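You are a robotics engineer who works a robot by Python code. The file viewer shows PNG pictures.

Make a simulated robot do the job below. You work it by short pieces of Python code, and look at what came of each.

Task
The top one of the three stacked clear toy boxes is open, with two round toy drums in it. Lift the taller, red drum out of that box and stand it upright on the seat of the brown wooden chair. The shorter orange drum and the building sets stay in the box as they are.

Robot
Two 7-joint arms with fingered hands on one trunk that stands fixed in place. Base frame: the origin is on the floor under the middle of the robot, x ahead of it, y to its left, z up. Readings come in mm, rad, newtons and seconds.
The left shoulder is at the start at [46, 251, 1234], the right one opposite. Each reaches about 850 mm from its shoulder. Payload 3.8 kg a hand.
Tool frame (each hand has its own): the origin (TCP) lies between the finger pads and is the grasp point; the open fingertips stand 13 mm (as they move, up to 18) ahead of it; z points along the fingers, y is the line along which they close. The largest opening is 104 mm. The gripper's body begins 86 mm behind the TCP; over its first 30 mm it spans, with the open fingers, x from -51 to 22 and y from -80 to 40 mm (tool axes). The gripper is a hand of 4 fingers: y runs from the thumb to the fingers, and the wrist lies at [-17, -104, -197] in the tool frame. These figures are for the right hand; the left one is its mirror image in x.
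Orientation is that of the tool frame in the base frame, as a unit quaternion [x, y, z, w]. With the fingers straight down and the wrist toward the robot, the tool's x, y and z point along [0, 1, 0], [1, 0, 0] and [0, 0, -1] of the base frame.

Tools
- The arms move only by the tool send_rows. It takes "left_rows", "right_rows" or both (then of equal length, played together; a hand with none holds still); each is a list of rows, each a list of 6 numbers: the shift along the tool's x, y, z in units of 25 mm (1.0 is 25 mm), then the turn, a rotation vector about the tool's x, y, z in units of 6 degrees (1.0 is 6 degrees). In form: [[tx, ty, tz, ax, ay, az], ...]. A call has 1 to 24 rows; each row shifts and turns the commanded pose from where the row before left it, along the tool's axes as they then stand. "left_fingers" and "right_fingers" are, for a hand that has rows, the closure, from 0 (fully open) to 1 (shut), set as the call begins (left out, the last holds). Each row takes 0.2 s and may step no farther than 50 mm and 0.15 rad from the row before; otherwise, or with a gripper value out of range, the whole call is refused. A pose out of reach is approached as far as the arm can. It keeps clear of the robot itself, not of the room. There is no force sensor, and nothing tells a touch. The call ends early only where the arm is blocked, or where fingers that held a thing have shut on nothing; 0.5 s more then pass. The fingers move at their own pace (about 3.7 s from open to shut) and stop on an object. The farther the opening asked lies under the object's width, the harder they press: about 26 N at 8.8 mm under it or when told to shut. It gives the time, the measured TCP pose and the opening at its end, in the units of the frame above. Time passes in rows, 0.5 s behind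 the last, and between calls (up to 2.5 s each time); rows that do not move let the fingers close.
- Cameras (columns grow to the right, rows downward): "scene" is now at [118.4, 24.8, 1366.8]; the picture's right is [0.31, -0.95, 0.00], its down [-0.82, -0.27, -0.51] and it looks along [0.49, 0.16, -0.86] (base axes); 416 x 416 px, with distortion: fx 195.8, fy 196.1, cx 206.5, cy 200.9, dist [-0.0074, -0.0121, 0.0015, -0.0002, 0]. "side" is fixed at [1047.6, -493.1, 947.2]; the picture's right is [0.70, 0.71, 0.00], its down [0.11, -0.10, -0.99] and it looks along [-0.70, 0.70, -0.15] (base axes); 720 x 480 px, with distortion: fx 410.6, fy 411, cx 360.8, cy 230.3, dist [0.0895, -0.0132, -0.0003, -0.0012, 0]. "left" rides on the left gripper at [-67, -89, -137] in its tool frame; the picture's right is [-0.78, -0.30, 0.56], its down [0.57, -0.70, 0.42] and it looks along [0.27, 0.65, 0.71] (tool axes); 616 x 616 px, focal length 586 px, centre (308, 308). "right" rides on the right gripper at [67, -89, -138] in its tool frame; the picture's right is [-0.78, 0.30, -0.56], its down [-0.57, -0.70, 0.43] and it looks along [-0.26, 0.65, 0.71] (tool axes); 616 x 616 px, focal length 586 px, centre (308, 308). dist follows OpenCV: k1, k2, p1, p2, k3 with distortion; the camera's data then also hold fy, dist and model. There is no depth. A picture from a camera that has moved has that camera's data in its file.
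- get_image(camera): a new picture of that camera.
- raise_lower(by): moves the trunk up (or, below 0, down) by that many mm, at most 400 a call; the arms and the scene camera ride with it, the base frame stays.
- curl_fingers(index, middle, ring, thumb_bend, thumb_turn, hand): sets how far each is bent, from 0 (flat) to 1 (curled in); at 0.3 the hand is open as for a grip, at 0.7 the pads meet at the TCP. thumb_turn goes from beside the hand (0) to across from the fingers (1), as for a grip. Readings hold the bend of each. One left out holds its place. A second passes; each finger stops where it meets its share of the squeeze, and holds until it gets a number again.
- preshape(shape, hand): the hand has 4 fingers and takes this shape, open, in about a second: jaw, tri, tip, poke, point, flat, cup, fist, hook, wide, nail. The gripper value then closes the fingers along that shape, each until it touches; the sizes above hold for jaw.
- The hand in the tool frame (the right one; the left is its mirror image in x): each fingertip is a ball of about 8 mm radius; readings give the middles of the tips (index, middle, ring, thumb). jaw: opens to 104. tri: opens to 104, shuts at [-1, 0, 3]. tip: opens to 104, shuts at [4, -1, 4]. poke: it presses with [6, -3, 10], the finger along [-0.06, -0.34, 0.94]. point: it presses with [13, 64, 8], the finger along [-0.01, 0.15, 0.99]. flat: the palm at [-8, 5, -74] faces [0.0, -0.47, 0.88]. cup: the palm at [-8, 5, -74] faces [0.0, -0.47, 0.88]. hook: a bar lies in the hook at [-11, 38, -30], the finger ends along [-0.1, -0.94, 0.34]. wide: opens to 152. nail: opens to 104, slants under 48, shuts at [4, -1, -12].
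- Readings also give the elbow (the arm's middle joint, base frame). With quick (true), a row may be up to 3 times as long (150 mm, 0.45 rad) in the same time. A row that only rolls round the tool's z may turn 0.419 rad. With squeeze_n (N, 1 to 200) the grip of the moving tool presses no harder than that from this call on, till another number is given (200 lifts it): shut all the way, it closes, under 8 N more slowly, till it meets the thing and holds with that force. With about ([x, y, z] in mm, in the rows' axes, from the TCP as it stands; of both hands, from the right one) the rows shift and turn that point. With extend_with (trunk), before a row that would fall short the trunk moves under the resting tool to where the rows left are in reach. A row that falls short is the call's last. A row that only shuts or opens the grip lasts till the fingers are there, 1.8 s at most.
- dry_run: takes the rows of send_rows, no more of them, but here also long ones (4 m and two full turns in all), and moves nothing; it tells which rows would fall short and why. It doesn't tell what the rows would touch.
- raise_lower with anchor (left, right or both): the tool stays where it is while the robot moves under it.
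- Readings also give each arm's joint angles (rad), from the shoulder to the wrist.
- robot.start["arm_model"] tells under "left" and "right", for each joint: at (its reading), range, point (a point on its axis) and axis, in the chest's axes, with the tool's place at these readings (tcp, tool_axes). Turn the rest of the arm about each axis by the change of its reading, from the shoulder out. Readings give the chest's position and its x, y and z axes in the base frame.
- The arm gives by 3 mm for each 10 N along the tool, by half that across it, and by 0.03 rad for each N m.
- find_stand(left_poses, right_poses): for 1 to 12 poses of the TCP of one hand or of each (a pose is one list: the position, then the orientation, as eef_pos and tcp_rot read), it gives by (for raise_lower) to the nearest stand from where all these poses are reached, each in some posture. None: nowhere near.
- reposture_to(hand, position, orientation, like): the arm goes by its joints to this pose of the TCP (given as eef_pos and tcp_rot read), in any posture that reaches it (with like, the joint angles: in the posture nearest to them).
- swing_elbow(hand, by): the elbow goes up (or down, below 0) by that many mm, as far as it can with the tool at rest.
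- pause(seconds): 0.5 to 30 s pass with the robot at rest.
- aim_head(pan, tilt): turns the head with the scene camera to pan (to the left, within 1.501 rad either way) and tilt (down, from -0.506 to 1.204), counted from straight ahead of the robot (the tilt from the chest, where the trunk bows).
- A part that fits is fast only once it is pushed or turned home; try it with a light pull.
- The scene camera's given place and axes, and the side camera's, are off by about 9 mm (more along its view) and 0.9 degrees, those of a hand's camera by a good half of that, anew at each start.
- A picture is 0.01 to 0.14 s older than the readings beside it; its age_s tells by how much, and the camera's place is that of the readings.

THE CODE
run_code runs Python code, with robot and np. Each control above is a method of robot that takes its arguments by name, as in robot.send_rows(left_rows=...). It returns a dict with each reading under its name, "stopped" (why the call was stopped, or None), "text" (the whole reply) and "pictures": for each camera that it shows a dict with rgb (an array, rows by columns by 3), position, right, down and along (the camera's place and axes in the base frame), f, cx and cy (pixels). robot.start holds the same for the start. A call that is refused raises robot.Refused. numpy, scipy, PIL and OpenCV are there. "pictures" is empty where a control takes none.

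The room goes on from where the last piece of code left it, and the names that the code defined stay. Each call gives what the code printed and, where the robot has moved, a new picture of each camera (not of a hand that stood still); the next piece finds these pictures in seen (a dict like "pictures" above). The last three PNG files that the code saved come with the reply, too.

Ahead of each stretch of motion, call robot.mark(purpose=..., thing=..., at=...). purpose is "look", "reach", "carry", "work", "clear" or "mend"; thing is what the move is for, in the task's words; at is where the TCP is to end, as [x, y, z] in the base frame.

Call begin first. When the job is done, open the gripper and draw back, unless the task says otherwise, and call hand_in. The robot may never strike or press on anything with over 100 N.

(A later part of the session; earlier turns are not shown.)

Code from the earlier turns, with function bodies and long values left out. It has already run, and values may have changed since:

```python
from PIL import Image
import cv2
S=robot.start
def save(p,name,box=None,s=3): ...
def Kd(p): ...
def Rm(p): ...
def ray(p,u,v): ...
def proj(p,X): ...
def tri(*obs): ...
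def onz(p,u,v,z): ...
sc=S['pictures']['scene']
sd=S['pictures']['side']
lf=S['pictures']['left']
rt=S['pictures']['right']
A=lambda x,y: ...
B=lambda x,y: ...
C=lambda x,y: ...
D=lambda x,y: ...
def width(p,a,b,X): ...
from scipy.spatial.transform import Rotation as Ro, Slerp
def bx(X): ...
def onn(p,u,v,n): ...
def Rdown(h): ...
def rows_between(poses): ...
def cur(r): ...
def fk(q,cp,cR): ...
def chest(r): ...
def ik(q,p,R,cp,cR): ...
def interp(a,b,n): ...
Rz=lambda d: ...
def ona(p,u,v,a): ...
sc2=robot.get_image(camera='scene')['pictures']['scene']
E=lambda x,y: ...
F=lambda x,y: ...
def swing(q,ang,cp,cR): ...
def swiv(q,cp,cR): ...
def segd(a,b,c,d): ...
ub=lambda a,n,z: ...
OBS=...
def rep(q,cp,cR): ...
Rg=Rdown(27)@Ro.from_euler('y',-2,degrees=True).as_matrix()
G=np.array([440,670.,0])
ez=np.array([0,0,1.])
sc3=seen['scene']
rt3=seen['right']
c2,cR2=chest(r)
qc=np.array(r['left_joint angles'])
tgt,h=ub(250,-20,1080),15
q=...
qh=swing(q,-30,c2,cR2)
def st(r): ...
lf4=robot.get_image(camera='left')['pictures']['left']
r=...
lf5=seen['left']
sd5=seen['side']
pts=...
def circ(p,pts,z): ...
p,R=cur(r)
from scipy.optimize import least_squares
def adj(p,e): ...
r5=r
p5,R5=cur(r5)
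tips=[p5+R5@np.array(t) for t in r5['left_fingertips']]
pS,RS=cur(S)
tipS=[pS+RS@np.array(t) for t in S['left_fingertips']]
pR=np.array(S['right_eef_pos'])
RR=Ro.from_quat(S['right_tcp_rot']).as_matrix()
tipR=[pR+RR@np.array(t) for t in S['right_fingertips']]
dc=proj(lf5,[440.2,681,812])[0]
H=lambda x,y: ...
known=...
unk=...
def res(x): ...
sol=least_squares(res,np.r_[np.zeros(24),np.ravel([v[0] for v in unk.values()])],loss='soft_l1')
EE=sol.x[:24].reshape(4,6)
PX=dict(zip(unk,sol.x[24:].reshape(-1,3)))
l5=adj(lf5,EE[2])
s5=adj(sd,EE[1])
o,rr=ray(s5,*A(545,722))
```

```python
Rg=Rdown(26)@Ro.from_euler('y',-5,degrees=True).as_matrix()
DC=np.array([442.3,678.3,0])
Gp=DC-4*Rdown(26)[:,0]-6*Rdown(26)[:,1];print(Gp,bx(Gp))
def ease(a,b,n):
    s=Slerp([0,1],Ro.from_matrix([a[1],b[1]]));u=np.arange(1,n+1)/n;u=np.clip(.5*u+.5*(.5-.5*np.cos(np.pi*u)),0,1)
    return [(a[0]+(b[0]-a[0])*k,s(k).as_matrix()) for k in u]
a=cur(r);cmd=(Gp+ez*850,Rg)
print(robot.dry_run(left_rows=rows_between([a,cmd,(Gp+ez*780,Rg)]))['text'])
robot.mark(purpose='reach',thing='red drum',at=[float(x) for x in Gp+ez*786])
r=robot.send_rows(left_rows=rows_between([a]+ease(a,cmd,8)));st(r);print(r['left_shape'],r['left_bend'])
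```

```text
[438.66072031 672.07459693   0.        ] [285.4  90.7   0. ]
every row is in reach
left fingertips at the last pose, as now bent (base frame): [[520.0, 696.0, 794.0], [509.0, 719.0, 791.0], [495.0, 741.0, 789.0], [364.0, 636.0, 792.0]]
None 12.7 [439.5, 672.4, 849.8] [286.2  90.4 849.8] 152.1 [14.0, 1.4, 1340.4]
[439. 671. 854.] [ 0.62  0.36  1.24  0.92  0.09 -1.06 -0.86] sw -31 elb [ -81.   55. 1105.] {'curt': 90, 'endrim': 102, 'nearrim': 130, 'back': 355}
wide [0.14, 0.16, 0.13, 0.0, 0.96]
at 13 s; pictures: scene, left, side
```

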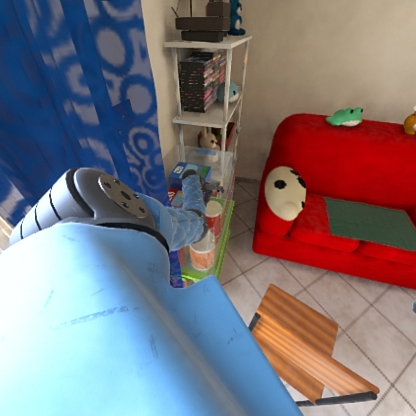

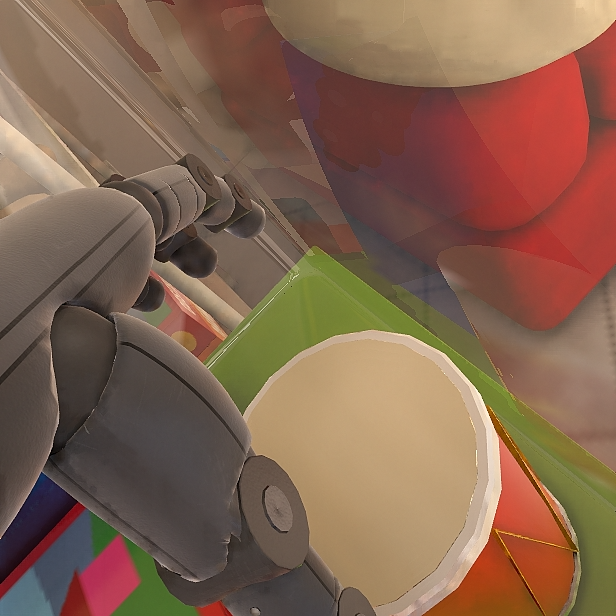

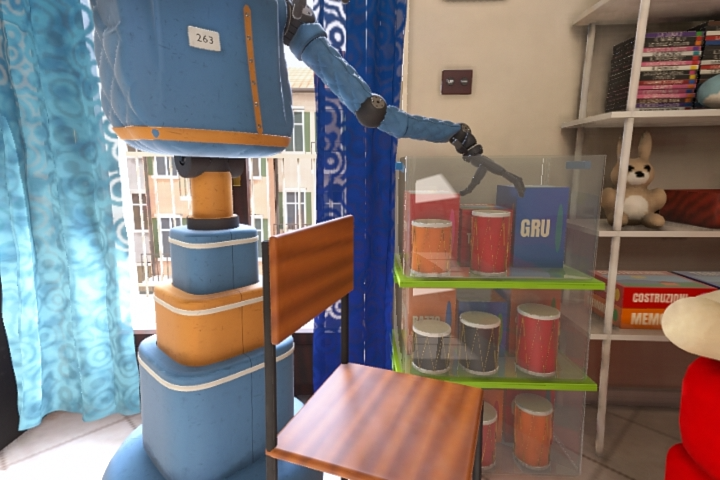

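```python
lf6=seen['left'];sd6=seen['side'];l6=adj(lf6,EE[2])
pts6=[(247,408),(270,378),(300,353),(333,336),(370,330),(406,336),(441,353),(468,381),(485,418),(489,463),(481,510),(460,553),(425,589)]
for z in (802,808,814):print(circ(l6,pts6,z),circ(l5,pts,z))
im=cv2.resize(lf6['rgb'],None,fx=2,fy=2)
th=np.linspace(0,2*np.pi,60)
for z in (807.6,621):
  for u in proj(l6,np.c_[DC[0]+55*np.cos(th),DC[1]+55*np.sin(th),z+0*th]):cv2.circle(im,(int(u[0]*2),int(u[1]*2)),2,(0,0,255),-1)
p,R=cur(r);print(r['left_fingertips'])
for t in r['left_fingertips']:
    u=proj(l6,p+R@np.array(t))[0];cv2.circle(im,(int(u[0]*2),int(u[1]*2)),4,(0,255,0),-1);print(bx(p+R@np.array(t)))
Image.fromarray(im).save('a.png');print('cam',bx(l6['position']))
save(sd6,'b.png',(350,80,580,290),5)
```

```text
(array([445.5, 682.1]), array([297.3,  93.1, 802. ]), np.float64(54.7), np.float64(0.3)) (array([443.5, 680. ]), array([294.4,  93. , 802. ]), np.float64(55.8), np.float64(0.52))
(array([443.5, 679. ]), array([293.8,  92.3, 808. ]), np.float64(53.0), np.float64(0.29)) (array([442.6, 678.2]), array([292.5,  92.3, 808. ]), np.float64(54.9), np.float64(0.51))
(array([441.6, 676. ]), array([290.2,  91.4, 814. ]), np.float64(51.3), np.float64(0.28)) (array([441.6, 676.4]), array([290.5,  91.7, 814. ]), np.float64(54.0), np.float64(0.51))
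[[-15.4, 82.1, -15.4], [11.3, 84.0, -13.7], [37.3, 82.9, -15.8], [-0.2, -83.7, -13.8]]
[359.8  51.4 866.7]
[369.9  75.9 862.7]
[377.  101.  862.5]
[207.  117.5 863.3]
cam [181.1  64.9 998.9]
at 13 s; pictures: a.png, b.png
```

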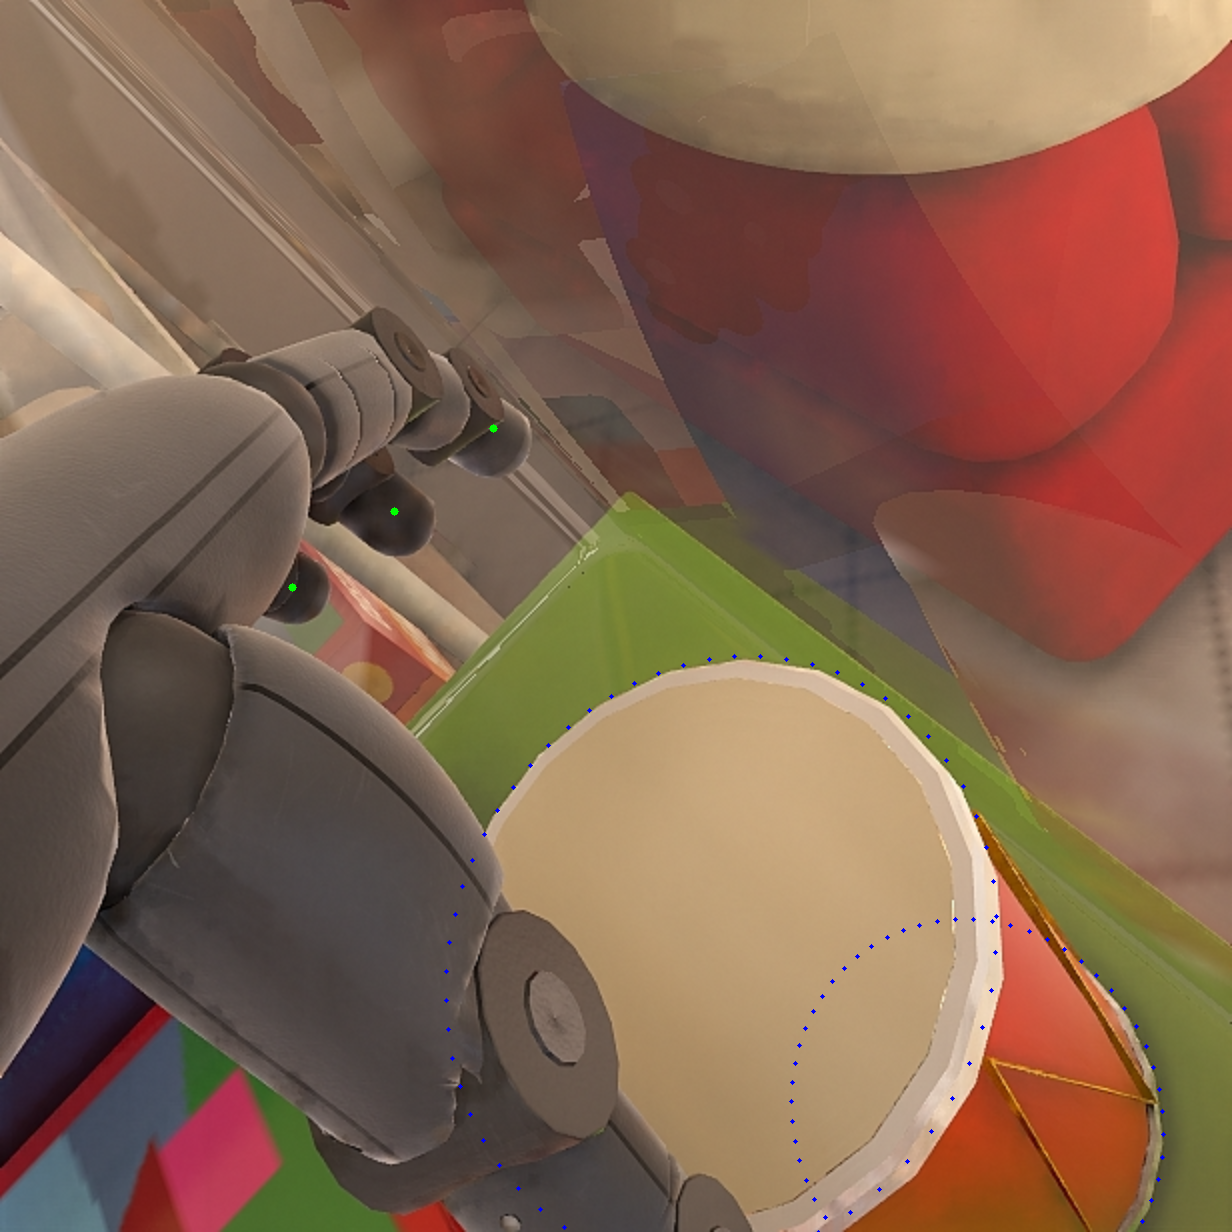

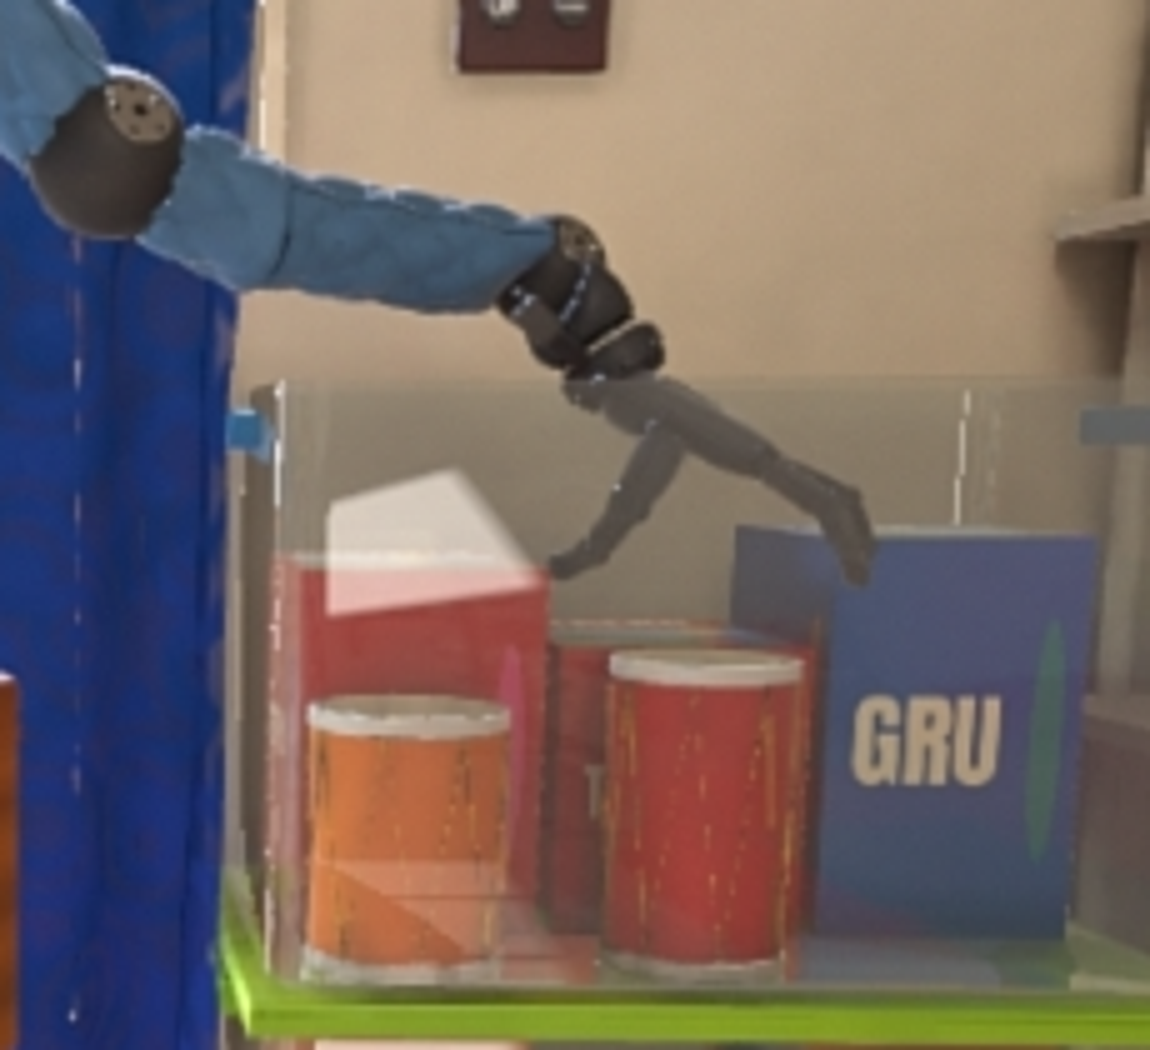

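```python
a=cmd;cmd=(Gp+ez*785,Rg)
r=robot.send_rows(left_rows=rows_between([a]+ease(a,cmd,5)));st(r)
if r['stopped'] is None and np.linalg.norm(cur(r)[0]-cmd[0])<5:
    r=robot.send_rows(left_rows=[[0]*6]*10,left_fingers=1.0);st(r);print(r['left_bend'],r['left_fingertips'])
    print(r['text'][:300])
sd7=robot.get_image(camera='side')['pictures']['side'];save(sd7,'b.png',(350,80,580,290),5)
```

```text
None 14.8 [438.5, 671.9, 784.1] [285.2  90.7 784.1] 152.1 [13.9, 1.4, 1340.4]
[437. 670. 787.] [ 0.62  0.5   1.25  0.46  0.18 -0.74 -0.96] sw -30 elb [ -62.   93. 1124.] {'curt': 71, 'endrim': 87, 'nearrim': 131, 'back': 396}
None 18.7 [440.2, 671.5, 783.9] [286.1  89.2 783.9] 99.0 [13.6, 0.9, 1340.4]
[438. 671. 788.] [ 0.62  0.5   1.25  0.47  0.18 -0.74 -0.96] sw -30 elb [ -62.   93. 1124.] {'curt': 71, 'endrim': 87, 'nearrim': 131, 'back': 396}
[0.27, 0.28, 0.32, 0.4, 0.98] [[-12.6, 66.5, -2.5], [10.8, 62.9, 4.2], [34.9, 57.2, -0.1], [-0.6, -54.2, 2.2]]
clock: 18.7
left_eef_pos: [440.2, 671.5, 783.9]
left_tcp_rot: [0.526, 0.849, -0.02, 0.038]
left_opening: 99.0
left_shape: wide
left_bend: [0.27, 0.28, 0.32, 0.4, 0.98]
left_fingertips: [[-12.6, 66.5, -2.5], [10.8, 62.9, 4.2], [34.9, 57.2, -0.1], [-0.6, -54.2, 2.2]]
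left_joint angles: [0.625, 0.501,
at 19 s; pictures: scene, left, side, b.png
```

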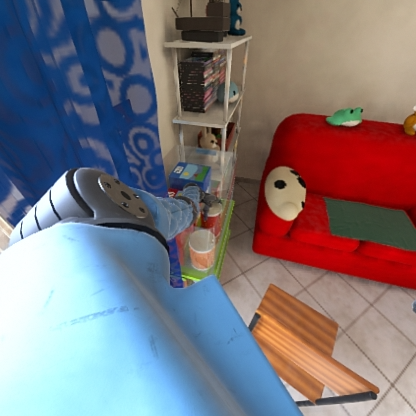

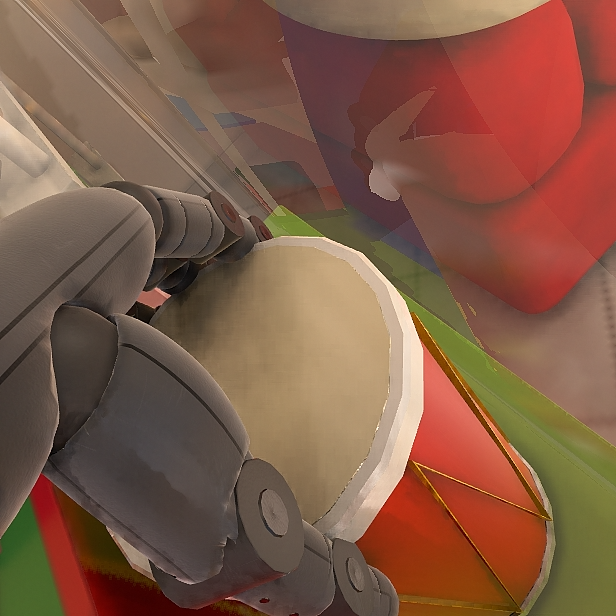

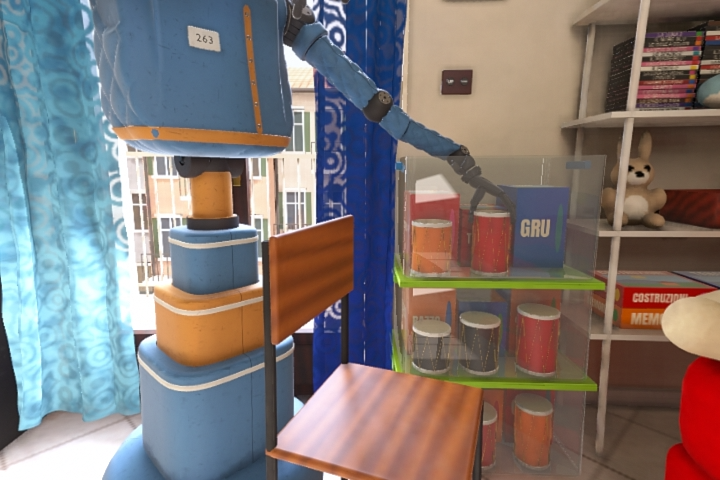

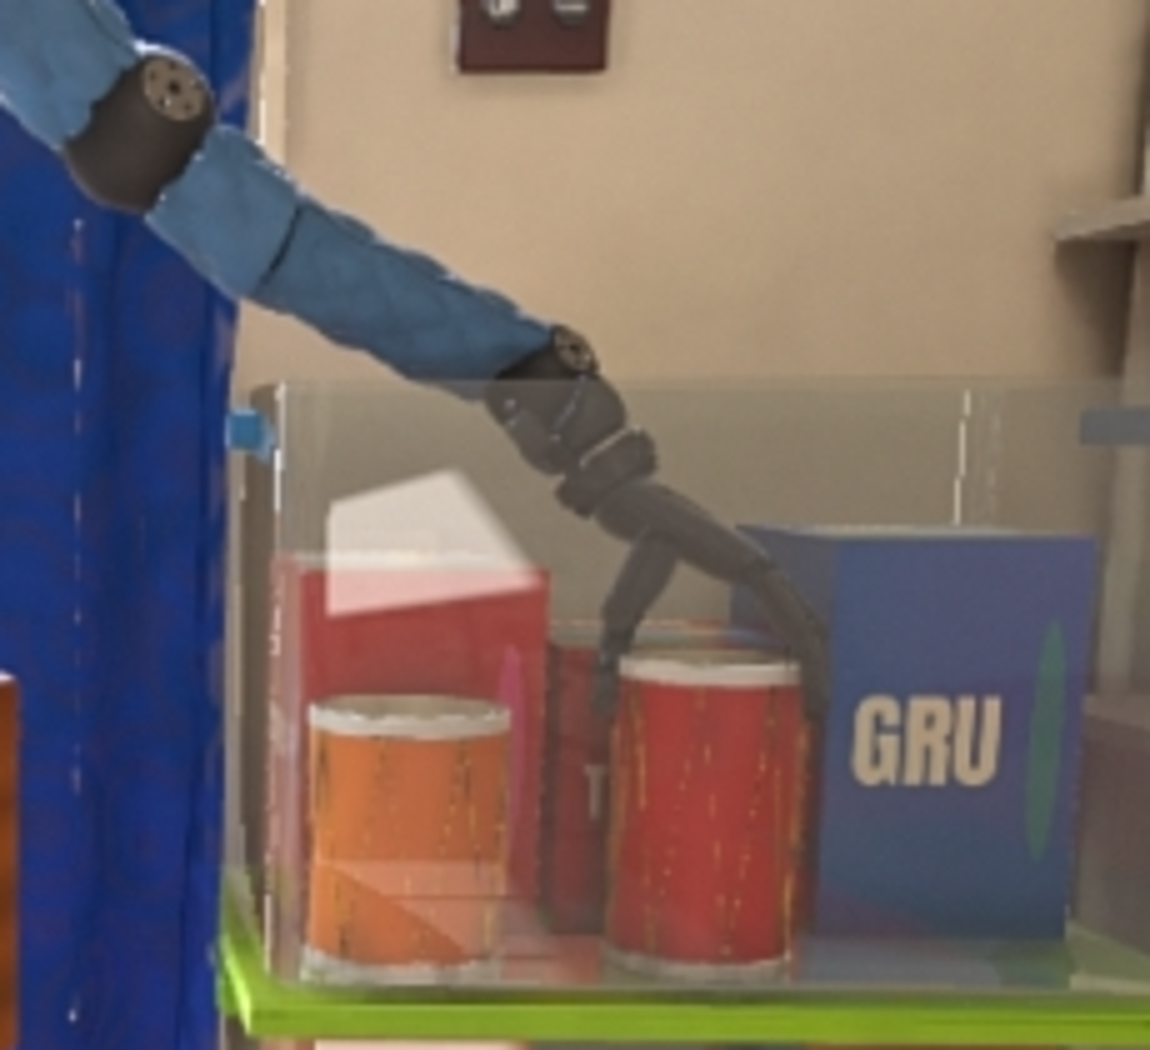

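```python
lf7=seen['left'];rG=r
robot.mark(purpose='carry',thing='red drum',at=[float(x) for x in Gp+ez*1175])
a=cmd;cmd=(Gp+ez*835,Rg)
r=robot.send_rows(left_rows=rows_between([a]+ease(a,cmd,4)));st(r);print(r['left_bend'],r['left_fingertips'])
sd8=robot.get_image(camera='side')['pictures']['side'];save(sd8,'b.png',(350,80,580,290),5)
```

```text
None 20.7 [439.7, 673.0, 833.4] [286.8  90.7 833.4] 99.3 [12.9, 3.0, 1340.1]
[437. 674. 837.] [ 0.62  0.38  1.25  0.84  0.1  -1.   -0.88] sw -31 elb [ -78.   63. 1106.] {'curt': 85, 'endrim': 96, 'nearrim': 130, 'back': 362}
[0.27, 0.28, 0.32, 0.39, 0.98] [[-12.3, 66.0, -2.7], [10.8, 62.9, 4.2], [34.9, 57.2, -0.1], [-0.1, -54.3, 3.2]]
at 21 s; pictures: scene, left, side, b.png
```

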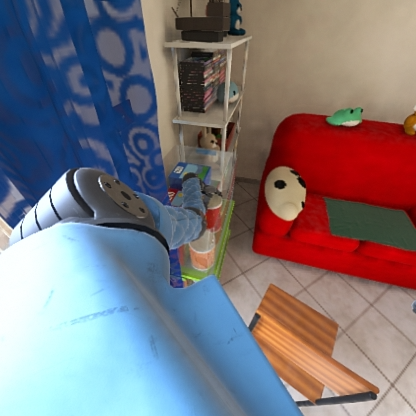

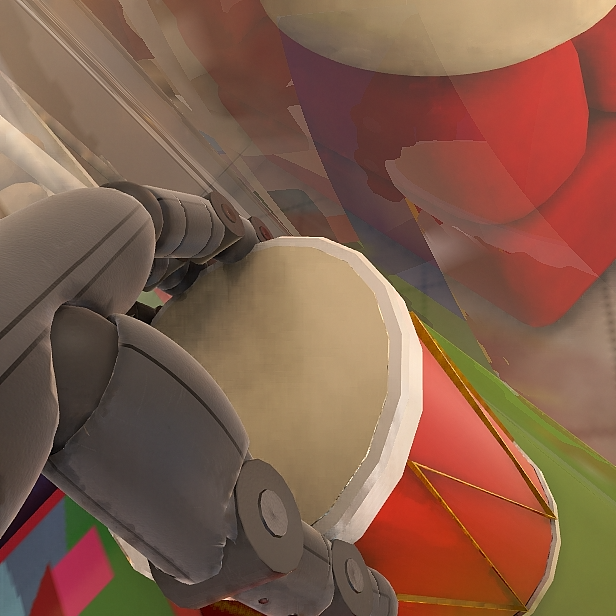

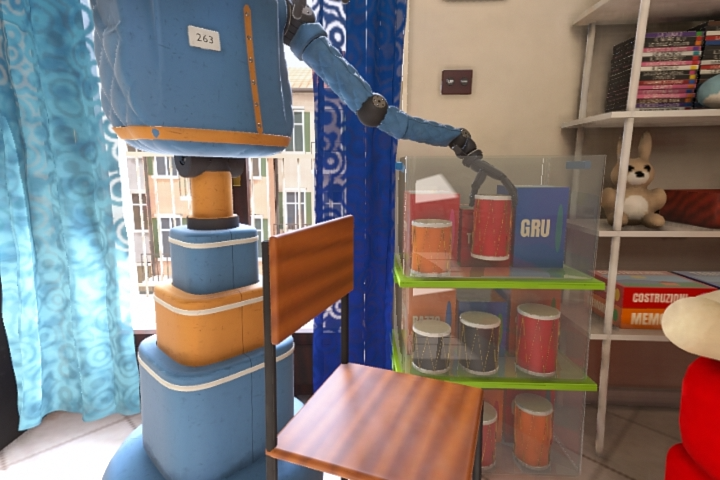

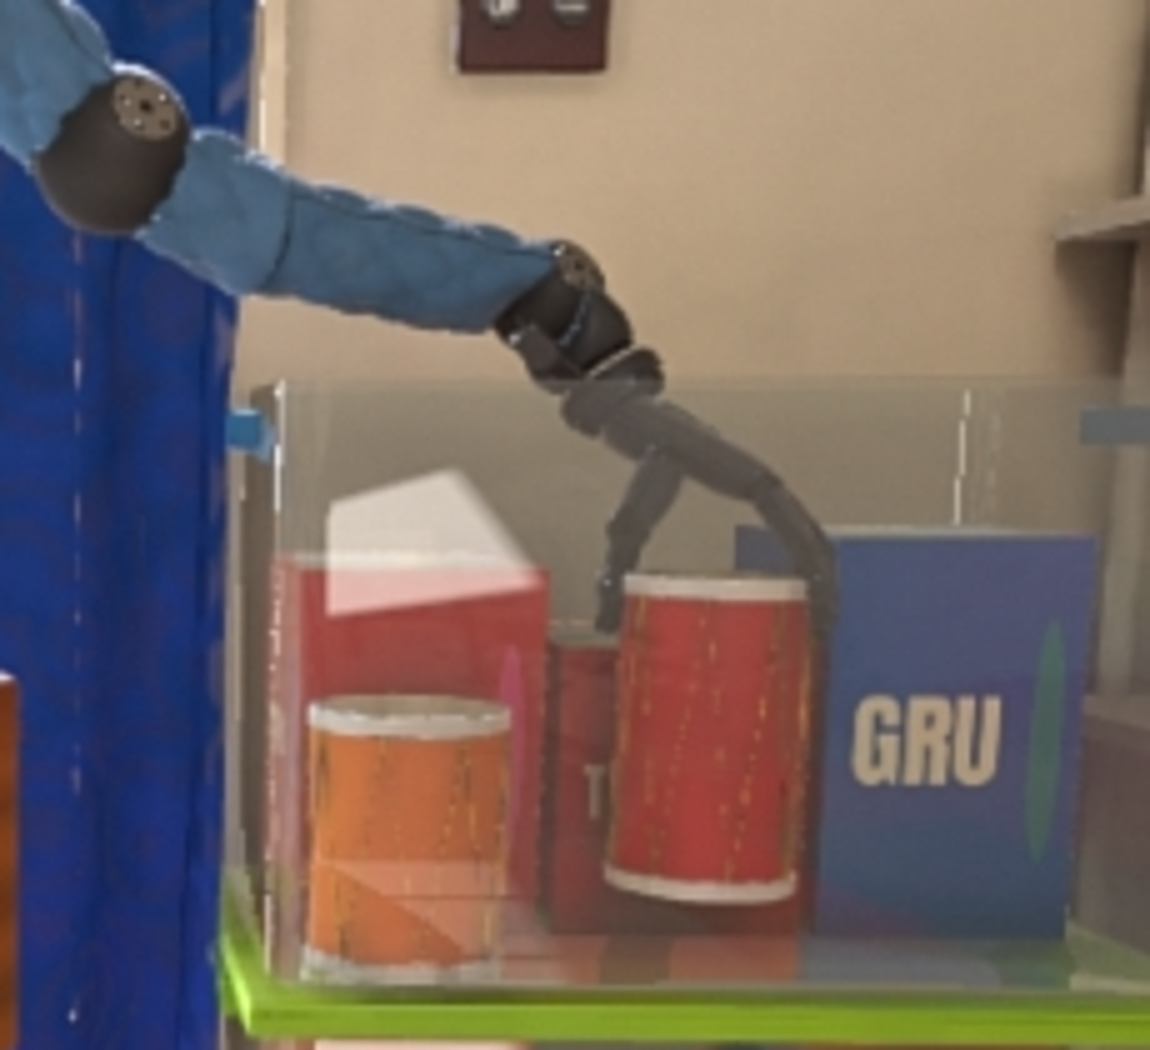

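```python
OBS['back']=(np.array([332,193,831.]),np.array([471,-118,831.]))
def chestat(z):
    th=0.0731+(1233.7-z)*(0.0731-0.0288)/105
    return np.array([29.4+(1233.7-z)*16.4/105,0.5,z]),Ro.from_euler('y',th).as_matrix()
qn=np.array(r['left_joint angles']);cA=chest(r)
for dz,turn,T in [(1215,-70,(540,155)),(1215,-85,(545,160)),(1205,-85,(555,175)),(1215,-95,(545,165))]:
    print(dz,turn,T)
    q=qn.copy()
    W=[cmd,(Gp+ez*1175,Rg),(np.array([560,490,1175.]),Rz(-28)@Rg),(np.array([585,260,900.]),Rz(turn+12)@Rg)]
    for a,b in zip(W[:-1],W[1:]):
        for p,R in interp(a,b,15): q=ik(q,p,R,*cA)
        rep(q,*cA)
    cB=chestat(dz);a=(W[-1][0]-ez*(1340-dz),W[-1][1]);b=(np.array([*T,609.]),Rz(turn)@Rg)
    for p,R in [a]+interp(a,b,15): q=ik(q,p,R,*cB)
    rep(q,*cB);print('cam',b[0]+b[1]@[-67,-89,-137],'wrist',b[0]+b[1]@[17,-104,-197])
```

```text
1215 -70 (540, 155)
[ 439.  672. 1175.] [ 1.01  0.46  0.93  1.44 -0.14 -1.84 -0.64] sw -31 elb [ -14.   28. 1200.] {'curt': 114, 'endrim': 221, 'nearrim': 222, 'back': 436}
[ 560.  490. 1175.] [ 1.07  0.18  0.72  1.42 -0.07 -1.89 -0.71] sw -30 elb [ -47.  -66. 1201.] {'curt': 231, 'endrim': 241, 'nearrim': 241, 'back': 394}
[585. 260. 900.] [ 0.68 -0.17  0.63  1.16  0.12 -1.38 -1.06] sw -31 elb [-173.  -98. 1100.] {'curt': 313, 'endrim': 201, 'nearrim': 202, 'back': 274}
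[540. 155. 609.] [ 0.62 -0.19  0.6   0.71  0.24 -0.96 -1.36] sw -36 elb [-189.  -99.  953.] {'curt': 315, 'endrim': 219, 'nearrim': 220, 'back': 65}
cam [437.90820861 177.40138725 751.3181084 ] wrist [488.87997837 251.77754808 803.7687079 ]
1215 -85 (545, 160)
[ 439.  672. 1175.] [ 1.01  0.46  0.93  1.44 -0.14 -1.84 -0.64] sw -31 elb [ -14.   28. 1200.] {'curt': 114, 'endrim': 221, 'nearrim': 222, 'back': 436}
[ 560.  490. 1175.] [ 1.07  0.18  0.72  1.42 -0.07 -1.89 -0.71] sw -30 elb [ -47.  -66. 1201.] {'curt': 231, 'endrim': 241, 'nearrim': 241, 'back': 394}
[585. 260. 900.] [ 0.76 -0.08  0.61  0.98  0.2  -1.47 -1.26] sw -28 elb [-140.  -92. 1117.] {'curt': 297, 'endrim': 198, 'nearrim': 200, 'back': 291}
[543. 159. 611.] [ 0.89 -0.    0.57  0.1   0.34 -0.85 -1.64] sw 149 elb [ -99. -102. 1011.] {'curt': 284, 'endrim': 161, 'nearrim': 162, 'back': 131}
cam [452.1848077  208.06137845 751.3181084 ] wrist [520.66972345 266.71076828 803.7687079 ]
1205 -85 (555, 175)
[ 439.  672. 1175.] [ 1.01  0.46  0.93  1.44 -0.14 -1.84 -0.64] sw -31 elb [ -14.   28. 1200.] {'curt': 114, 'endrim': 221, 'nearrim': 222, 'back': 436}
[ 560.  490. 1175.] [ 1.07  0.18  0.72  1.42 -0.07 -1.89 -0.71] sw -30 elb [ -47.  -66. 1201.] {'curt': 231, 'endrim': 241, 'nearrim': 241, 'back': 394}
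[585. 260. 900.] [ 0.76 -0.08  0.61  0.98  0.2  -1.47 -1.26] sw -28 elb [-140.  -92. 1117.] {'curt': 297, 'endrim': 198, 'nearrim': 200, 'back': 291}
[552. 174. 612.] [ 0.91  0.02  0.58  0.12  0.33 -0.89 -1.63] sw 150 elb [ -92. -100. 1004.] {'curt': 280, 'endrim': 154, 'nearrim': 155, 'back': 139}
cam [462.1848077  223.06137845 751.3181084 ] wrist [530.66972345 281.71076828 803.7687079 ]
1215 -95 (545, 165)
[ 439.  672. 1175.] [ 1.01  0.46  0.93  1.44 -0.14 -1.84 -0.64] sw -31 elb [ -14.   28. 1200.] {'curt': 114, 'endrim': 221, 'nearrim': 222, 'back': 436}
[ 560.  490. 1175.] [ 1.07  0.18  0.72  1.42 -0.07 -1.89 -0.71] sw -30 elb [ -47.  -66. 1201.] {'curt': 231, 'endrim': 241, 'nearrim': 241, 'back': 394}
[585. 260. 900.] [ 0.83 -0.02  0.58  0.82  0.23 -1.5  -1.4 ] sw -27 elb [-116.  -89. 1134.] {'curt': 285, 'endrim': 202, 'nearrim': 203, 'back': 308}
[526. 157. 618.] [ 0.85  0.04 -0.21  0.21  0.99 -0.99 -1.65] sw 14 elb [-108. -103. 1004.] {'curt': 288, 'endrim': 167, 'nearrim': 168, 'back': 129}
cam [461.94064981 228.44840712 751.3181084 ] wrist [539.56948547 274.31450012 803.7687079 ]
at 21 s; pictures: none, as the robot has not moved
```

```python
from scipy.ndimage import gaussian_filter1d
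WP=np.array([cmd[0],Gp+ez*1190,[555,500,1180],[575,330,1030],[562,205,900]],float);TU=[0,0,-27,-56,-78]
L=np.r_[0,np.cumsum(np.linalg.norm(np.diff(WP,axis=0),axis=1))];s=np.arange(0,L[-1],1.)
Pd=np.c_[[np.interp(s,L,c) for c in list(WP.T)+[TU]]].T
pad=100;Pe=np.r_[2*Pd[0]-Pd[pad:0:-1],Pd,2*Pd[-1]-Pd[-2:-pad-2:-1]];Ps=gaussian_filter1d(Pe,22,axis=0)[pad:-pad]
w=np.ones(24);w[0]=.45;w[1]=.8;w[-1]=.45;w[-2]=.8;w[8:11]=.85
idx=(np.cumsum(w)/w.sum()*(len(Ps)-1)).round().astype(int)
path=[(Ps[i,:3],Rz(Ps[i,3])@Rg) for i in idx]
for p,R in path[5:14]:print(bx(p),'bottom',round(p[2]-165))
rows=rows_between([cmd]+path);print(np.linalg.norm(np.array(rows)[:,:3],axis=1).max()*25,np.linalg.norm(np.array(rows)[:,3:],axis=1).max()*6)
d=robot.dry_run(left_rows=rows)['text'];print(d)
ok=d.startswith('every row') and all((p[2]-165>990) or not(-70<bx(p)[1]<86) for p,R in path)
if ok:
    robot.mark(purpose='carry',thing='red drum',at=[548,170,609])
    r=robot.send_rows(left_rows=rows);cmd=path[-1];st(r);print(r['left_bend'],r['left_elbow'])
```

```text
[ 285.4   90.7 1066. ] bottom 901
[ 285.4   90.7 1110. ] bottom 945
[ 285.3   90.3 1153.5] bottom 989
[ 283.6   81.1 1181.7] bottom 1017
[ 278.2   52.1 1187.8] bottom 1023
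[ 271.4   15.1 1186.3] bottom 1021
[ 263.3  -28.1 1184.2] bottom 1019
[ 255.2  -71.2 1181.9] bottom 1017
[ 244.7 -110.9 1174.3] bottom 1009
44.000000000000234 5.712721114164836
every row is in reach
left fingertips at the last pose, as now bent (base frame): [[595.0, 146.0, 903.0], [611.0, 163.0, 895.0], [627.0, 182.0, 897.0], [531.0, 248.0, 898.0]]
None 26.0 [562.1, 204.9, 901.6] [  45.3 -328.6  901.6] 99.6 [13.9, 0.1, 1339.9]
[559. 204. 903.] [ 0.59  0.23 -0.17  1.16  0.83 -1.32 -0.85] sw 18 elb [-117.  -10. 1089.] {'curt': 229, 'endrim': 155, 'nearrim': 156, 'back': 287}
[0.28, 0.29, 0.32, 0.39, 0.98] [223.3, 320.1, 1088.3]
at 26 s; pictures: scene, left, side
```

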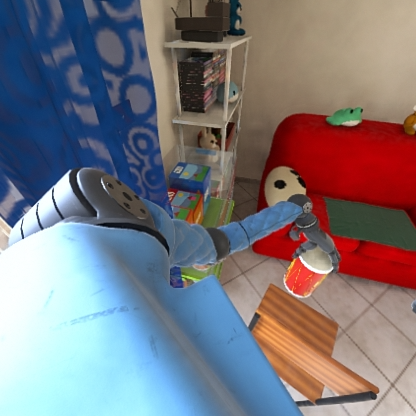

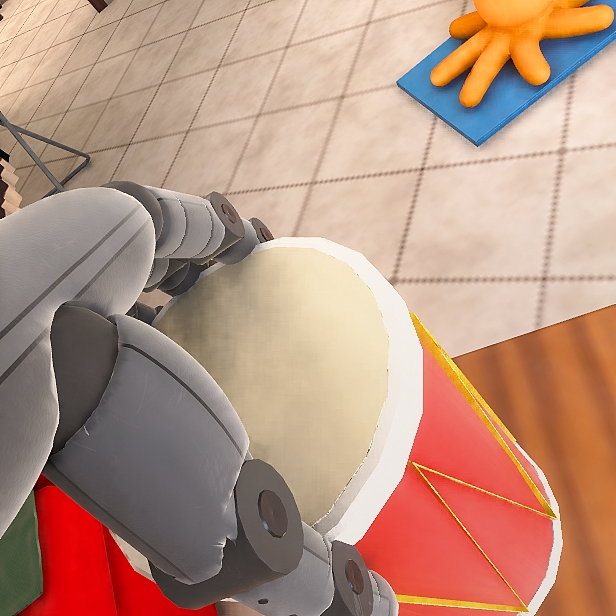

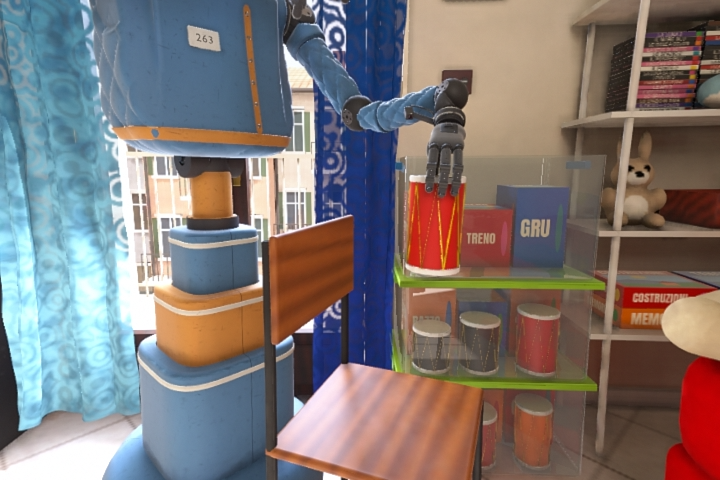

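```python
sd9=seen['side'];lf9=seen['left'];r9=r
r=robot.raise_lower(by=-140);st(r);print(r['left_tcp_rot'],r['right_eef_pos'])
sd10=robot.get_image(camera='side')['pictures']['side']
save(sd9,'a.png',(385,160,485,290),8);save(sd10,'b.png',(380,235,480,365),8)
```

```text
None 28.3 [563.9, 204.5, 761.7] [  46.3 -330.2  761.7] 99.6 [38.3, -0.2, 1199.2]
[562. 203. 764.] [ 0.6   0.34 -0.3   1.3   0.93 -1.27 -0.73] sw 28 elb [-92.   8. 943.] {'curt': 200, 'endrim': 93, 'nearrim': 94, 'back': 182}
[0.944, 0.327, -0.042, 0.017] [432.4, 13.0, 1086.5]
at 28 s; pictures: scene, right, left, side, a.png, b.png
```

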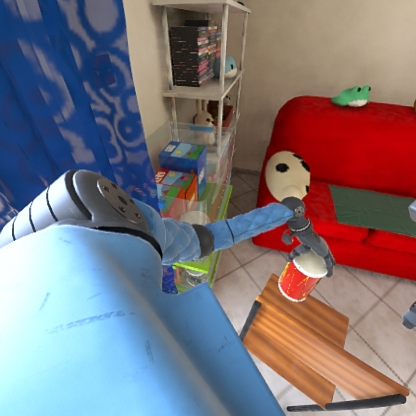

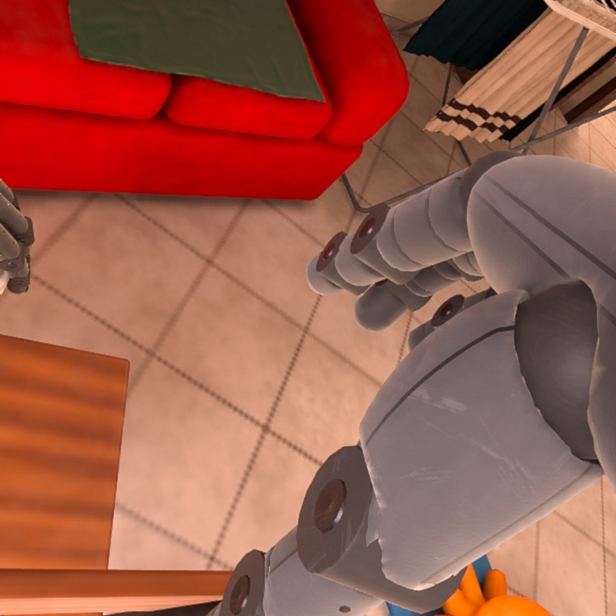

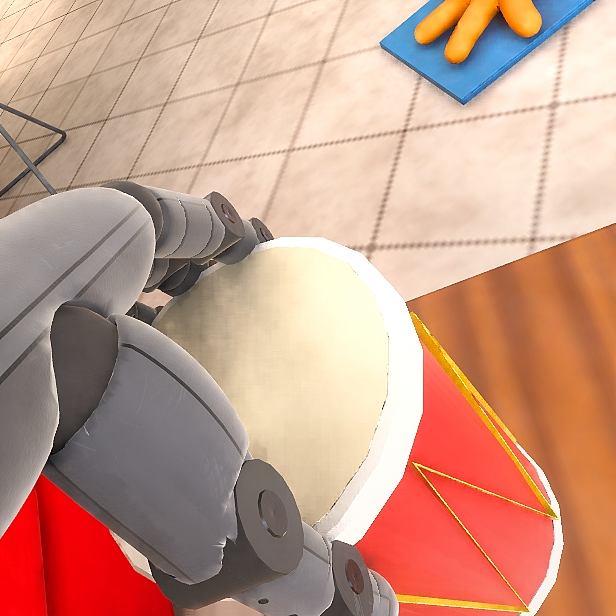

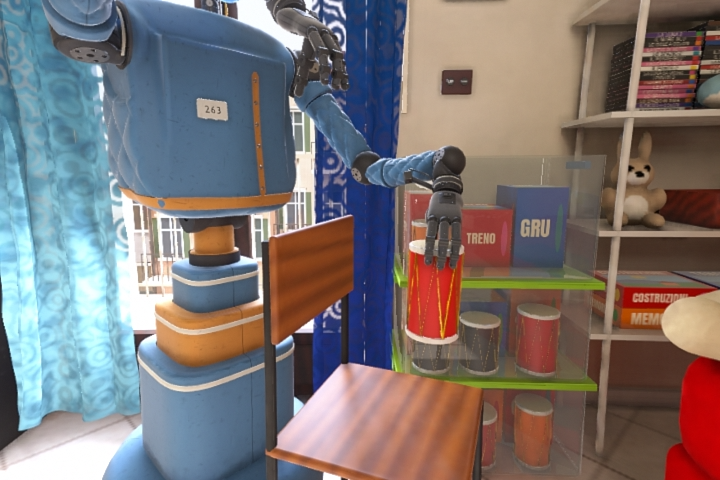

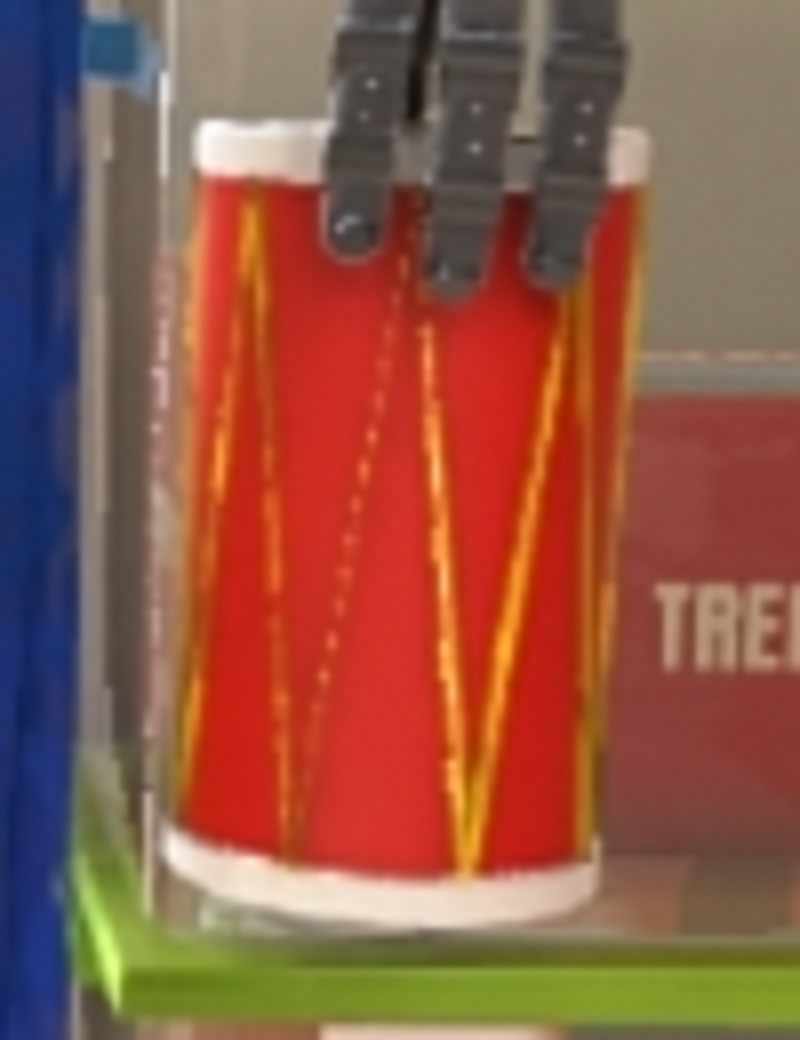

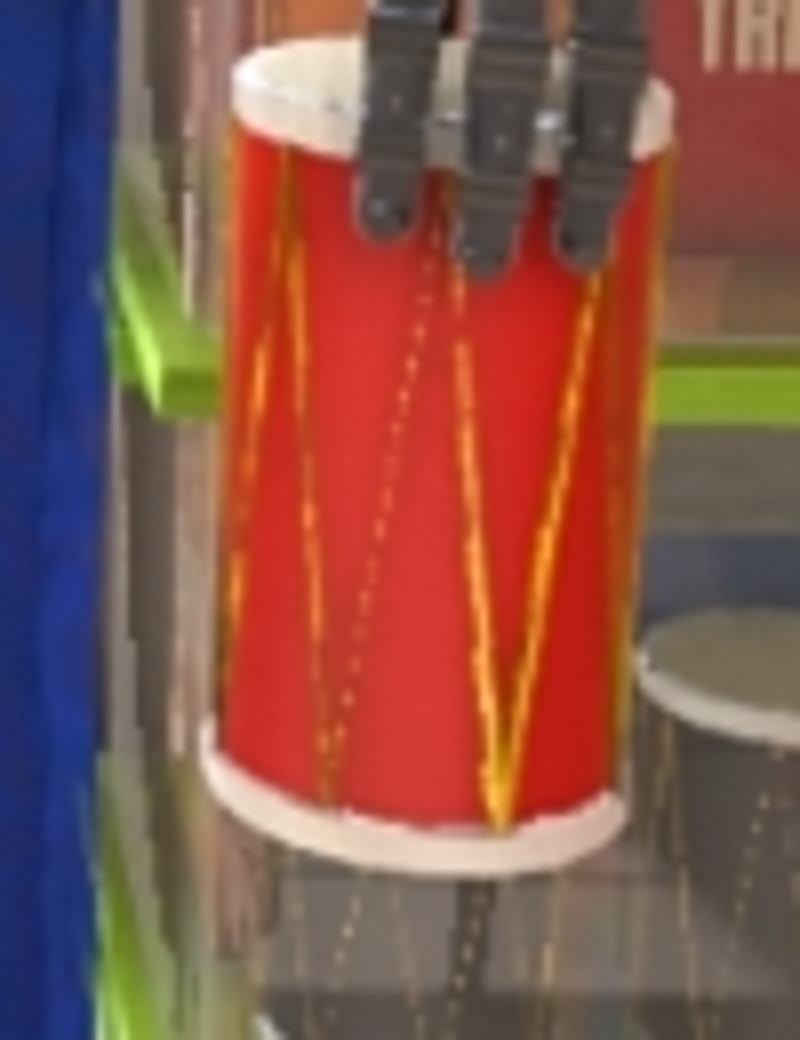

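```python
lf10=seen['left'];rt10=seen['right'];sc10=seen['scene'];r10=r
G9=lambda x,y:(385+x/8-.5,160+y/8-.5);G10=lambda x,y:(380+x/8-.5,235+y/8-.5)
l10=adj(lf10,EE[2]);s5=adj(sd,EE[1])
# (camera, reading, offset below top as (fraction of H, mm), pixels)
obs=[(l10,r10,(0,0),[(275,238),(320,237),(355,252)]),
(l10,r10,(0,1),[(423,350),(422,410),(408,463),(385,505),(360,540)]),
(l10,r10,(1,-1),[(540,470),(557,505),(562,545),(555,585),(541,612)]),
(s5,r9,(1,0),[G9(200,890),G9(300,917),G9(400,926),G9(500,924),G9(580,906)]),
(s5,r9,(1,-1),[G9(240,850),G9(350,872),G9(520,873)]),
(s5,r9,(0,0),[G9(196,128),G9(651,136)]),(s5,r9,(0,1),[G9(220,178),G9(300,184)]),
(s5,r10,(1,0),[G10(203,770),G10(250,828),G10(350,867),G10(450,877),G10(550,866),G10(624,825)]),
(s5,r10,(0,0),[G10(233,75),G10(280,45),G10(350,37),G10(674,95)]),(s5,r10,(0,1),[G10(270,140),G10(340,160)])]
th=np.linspace(0,2*np.pi,1500)
def rs(x):
    c=x[:3];Rd=Ro.from_rotvec([x[3],x[4],0]).as_matrix();o=[]
    for cam,rd,(f,h),px in obs:
        p,R=cur(rd);P=(c+np.c_[x[5]*np.cos(th),x[5]*np.sin(th),0*th+f*x[6]+h*x[7]]@Rd.T)@R.T+p
        uv=proj(cam,P)
        for u in px:
            k=np.argmin(np.linalg.norm(uv[:-1]-u,axis=1));t=uv[k+1]-uv[k];t/=np.linalg.norm(t);dd=u-uv[k]
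            o.append((t[0]*dd[1]-t[1]*dd[0])/(2 if cam is l10 else .5))
    return np.array(o)
so=least_squares(rs,[2,8,-24,0,.06,55,187,13],x_scale=[1,1,1,.01,.01,1,1,1],loss='soft_l1');x=so.x;print(x.round(3),so.fun.std())
axT=Ro.from_rotvec([x[3],x[4],0]).as_matrix()[:,2];botT=x[:3]+axT*x[6]
p,R=cur(r);print('axis',R@axT,'bottom',p+R@botT,'rel',R@botT)
print(tri((adj(rt3,EE[3]),101,391),(adj(rt10,EE[3]),129,360),(adj(sc,EE[0]),*D(586,92))))
# seat's right edge seen by side and left cameras
el=np.array([-0.418,0.908,0])
for z in (440,446,452,458):
    print(z,[round(onz(s5,*u,z)@el,1) for u in (C(150,1003),C(350,1050),C(580,1112))],[round(onz(l10,*u,z)@el,1) for u in ((408,301),(612,224))],[round(onz(adj(lf9,EE[2]),*u,z)@el,1) for u in ((455,358),(612,305))],[round(onz(adj(rt10,EE[3]),*u,z)@el,1) for u in ((129,362),(110,565))])
```

```text
[ 4.15100e+00  5.88100e+00 -2.63370e+01  3.40000e-02  6.10000e-02
  5.45730e+01  1.90451e+02  1.19250e+01] 0.7190318270776844
axis [-0.04124791  0.004491   -0.99913885] bottom [564.72711909 204.86019839 597.29415705] rel [   0.82711909    0.36019839 -164.40584295]
(array([745.5,  14.1, 476.6]), [1.7, 1.5, 0.3])
440 [np.float64(-292.7), np.float64(-289.4), np.float64(-288.4)] [np.float64(-312.4), np.float64(-310.9)] [np.float64(-309.4), np.float64(-308.9)] [np.float64(-308.8), np.float64(-310.9)]
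446 [np.float64(-299.7), np.float64(-296.4), np.float64(-295.4)] [np.float64(-308.1), np.float64(-306.7)] [np.float64(-306.1), np.float64(-305.5)] [np.float64(-307.0), np.float64(-309.0)]
452 [np.float64(-306.8), np.float64(-303.5), np.float64(-302.5)] [np.float64(-303.7), np.float64(-302.3)] [np.float64(-302.7), np.float64(-302.2)] [np.float64(-305.1), np.float64(-307.2)]
458 [np.float64(-313.8), np.float64(-310.4), np.float64(-309.6)] [np.float64(-299.4), np.float64(-297.9)] [np.float64(-299.4), np.float64(-298.9)] [np.float64(-303.3), np.float64(-305.4)]
at 28 s; pictures: none, as the robot has not moved
```

```python
p,R=cur(r);ax=R@axT;v=np.cross(ax,-ez);Rp=Ro.from_rotvec(v/np.linalg.norm(v)*np.arcsin(np.linalg.norm(v))).as_matrix()@R
BT=np.array([544,150,0.])
a=(p,R);cmd=(BT+ez*466-Rp@botT,Rp);print(cmd[0],'cam',cmd[0]+Rp@[-67,-89,-137])
q=np.array(r['left_joint angles'])
for pp,RR_ in interp(a,(cmd[0]-ez*20,Rp),5): q=ik(q,pp,RR_,*chest(r));rep(q,*chest(r))
d=robot.dry_run(left_rows=rows_between([a,(cmd[0]-ez*25,Rp)]))['text'];print(d)
P=fk(q,*chest(r))[2]
if d.startswith('every') and segd(P[3],P[5],*OBS['back'])>70:
    robot.mark(purpose='carry',thing='red drum',at=[float(x) for x in cmd[0]-ez*16])
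    r=robot.send_rows(left_rows=rows_between([a]+ease(a,cmd,7)));st(r)
    sd11=robot.get_image(camera='side')['pictures']['side'];save(sd11,'a.png',(250,160,520,480),4)
```

```text
[536.39215386 150.37807599 630.2317655 ] cam [432.45386303 187.81980866 767.97772136]
[558. 194. 731.] [ 0.57  0.31 -0.31  1.23  0.92 -1.19 -0.79] sw 27 elb [-103.    5.  936.] {'curt': 208, 'endrim': 108, 'nearrim': 109, 'back': 163}
[553. 183. 701.] [ 0.55  0.28 -0.32  1.17  0.91 -1.12 -0.84] sw 26 elb [-114.    1.  930.] {'curt': 218, 'endrim': 123, 'nearrim': 124, 'back': 144}
[547. 172. 671.] [ 0.53  0.24 -0.33  1.09  0.91 -1.04 -0.9 ] sw 25 elb [-124.   -5.  925.] {'curt': 229, 'endrim': 138, 'nearrim': 139, 'back': 124}
[542. 161. 641.] [ 0.53  0.2  -0.34  0.99  0.92 -0.95 -0.97] sw 24 elb [-133.  -14.  922.] {'curt': 241, 'endrim': 153, 'nearrim': 154, 'back': 105}
[536. 150. 610.] [ 0.54  0.15 -0.34  0.85  0.95 -0.87 -1.07] sw 22 elb [-141.  -28.  922.] {'curt': 256, 'endrim': 166, 'nearrim': 167, 'back': 88}
every row is in reach
left fingertips at the last pose, as now bent (base frame): [[567.0, 92.0, 608.0], [584.0, 110.0, 601.0], [600.0, 129.0, 603.0], [503.0, 195.0, 599.0]]
stopped in row 6 (left hand): the held thing left the tool; the commanded pose is now the measured one 30.2 [544.1, 162.4, 653.8] [   2.7 -346.3  653.8] 40.2 [38.8, -0.4, 1199.0]
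[542. 160. 655.] [ 0.52  0.22 -0.35  1.07  0.9  -0.99 -0.9 ] sw 25 elb [-132.   -8.  920.] {'curt': 236, 'endrim': 150, 'nearrim': 151, 'back': 109}
at 30 s; pictures: scene, left, side, a.png
```

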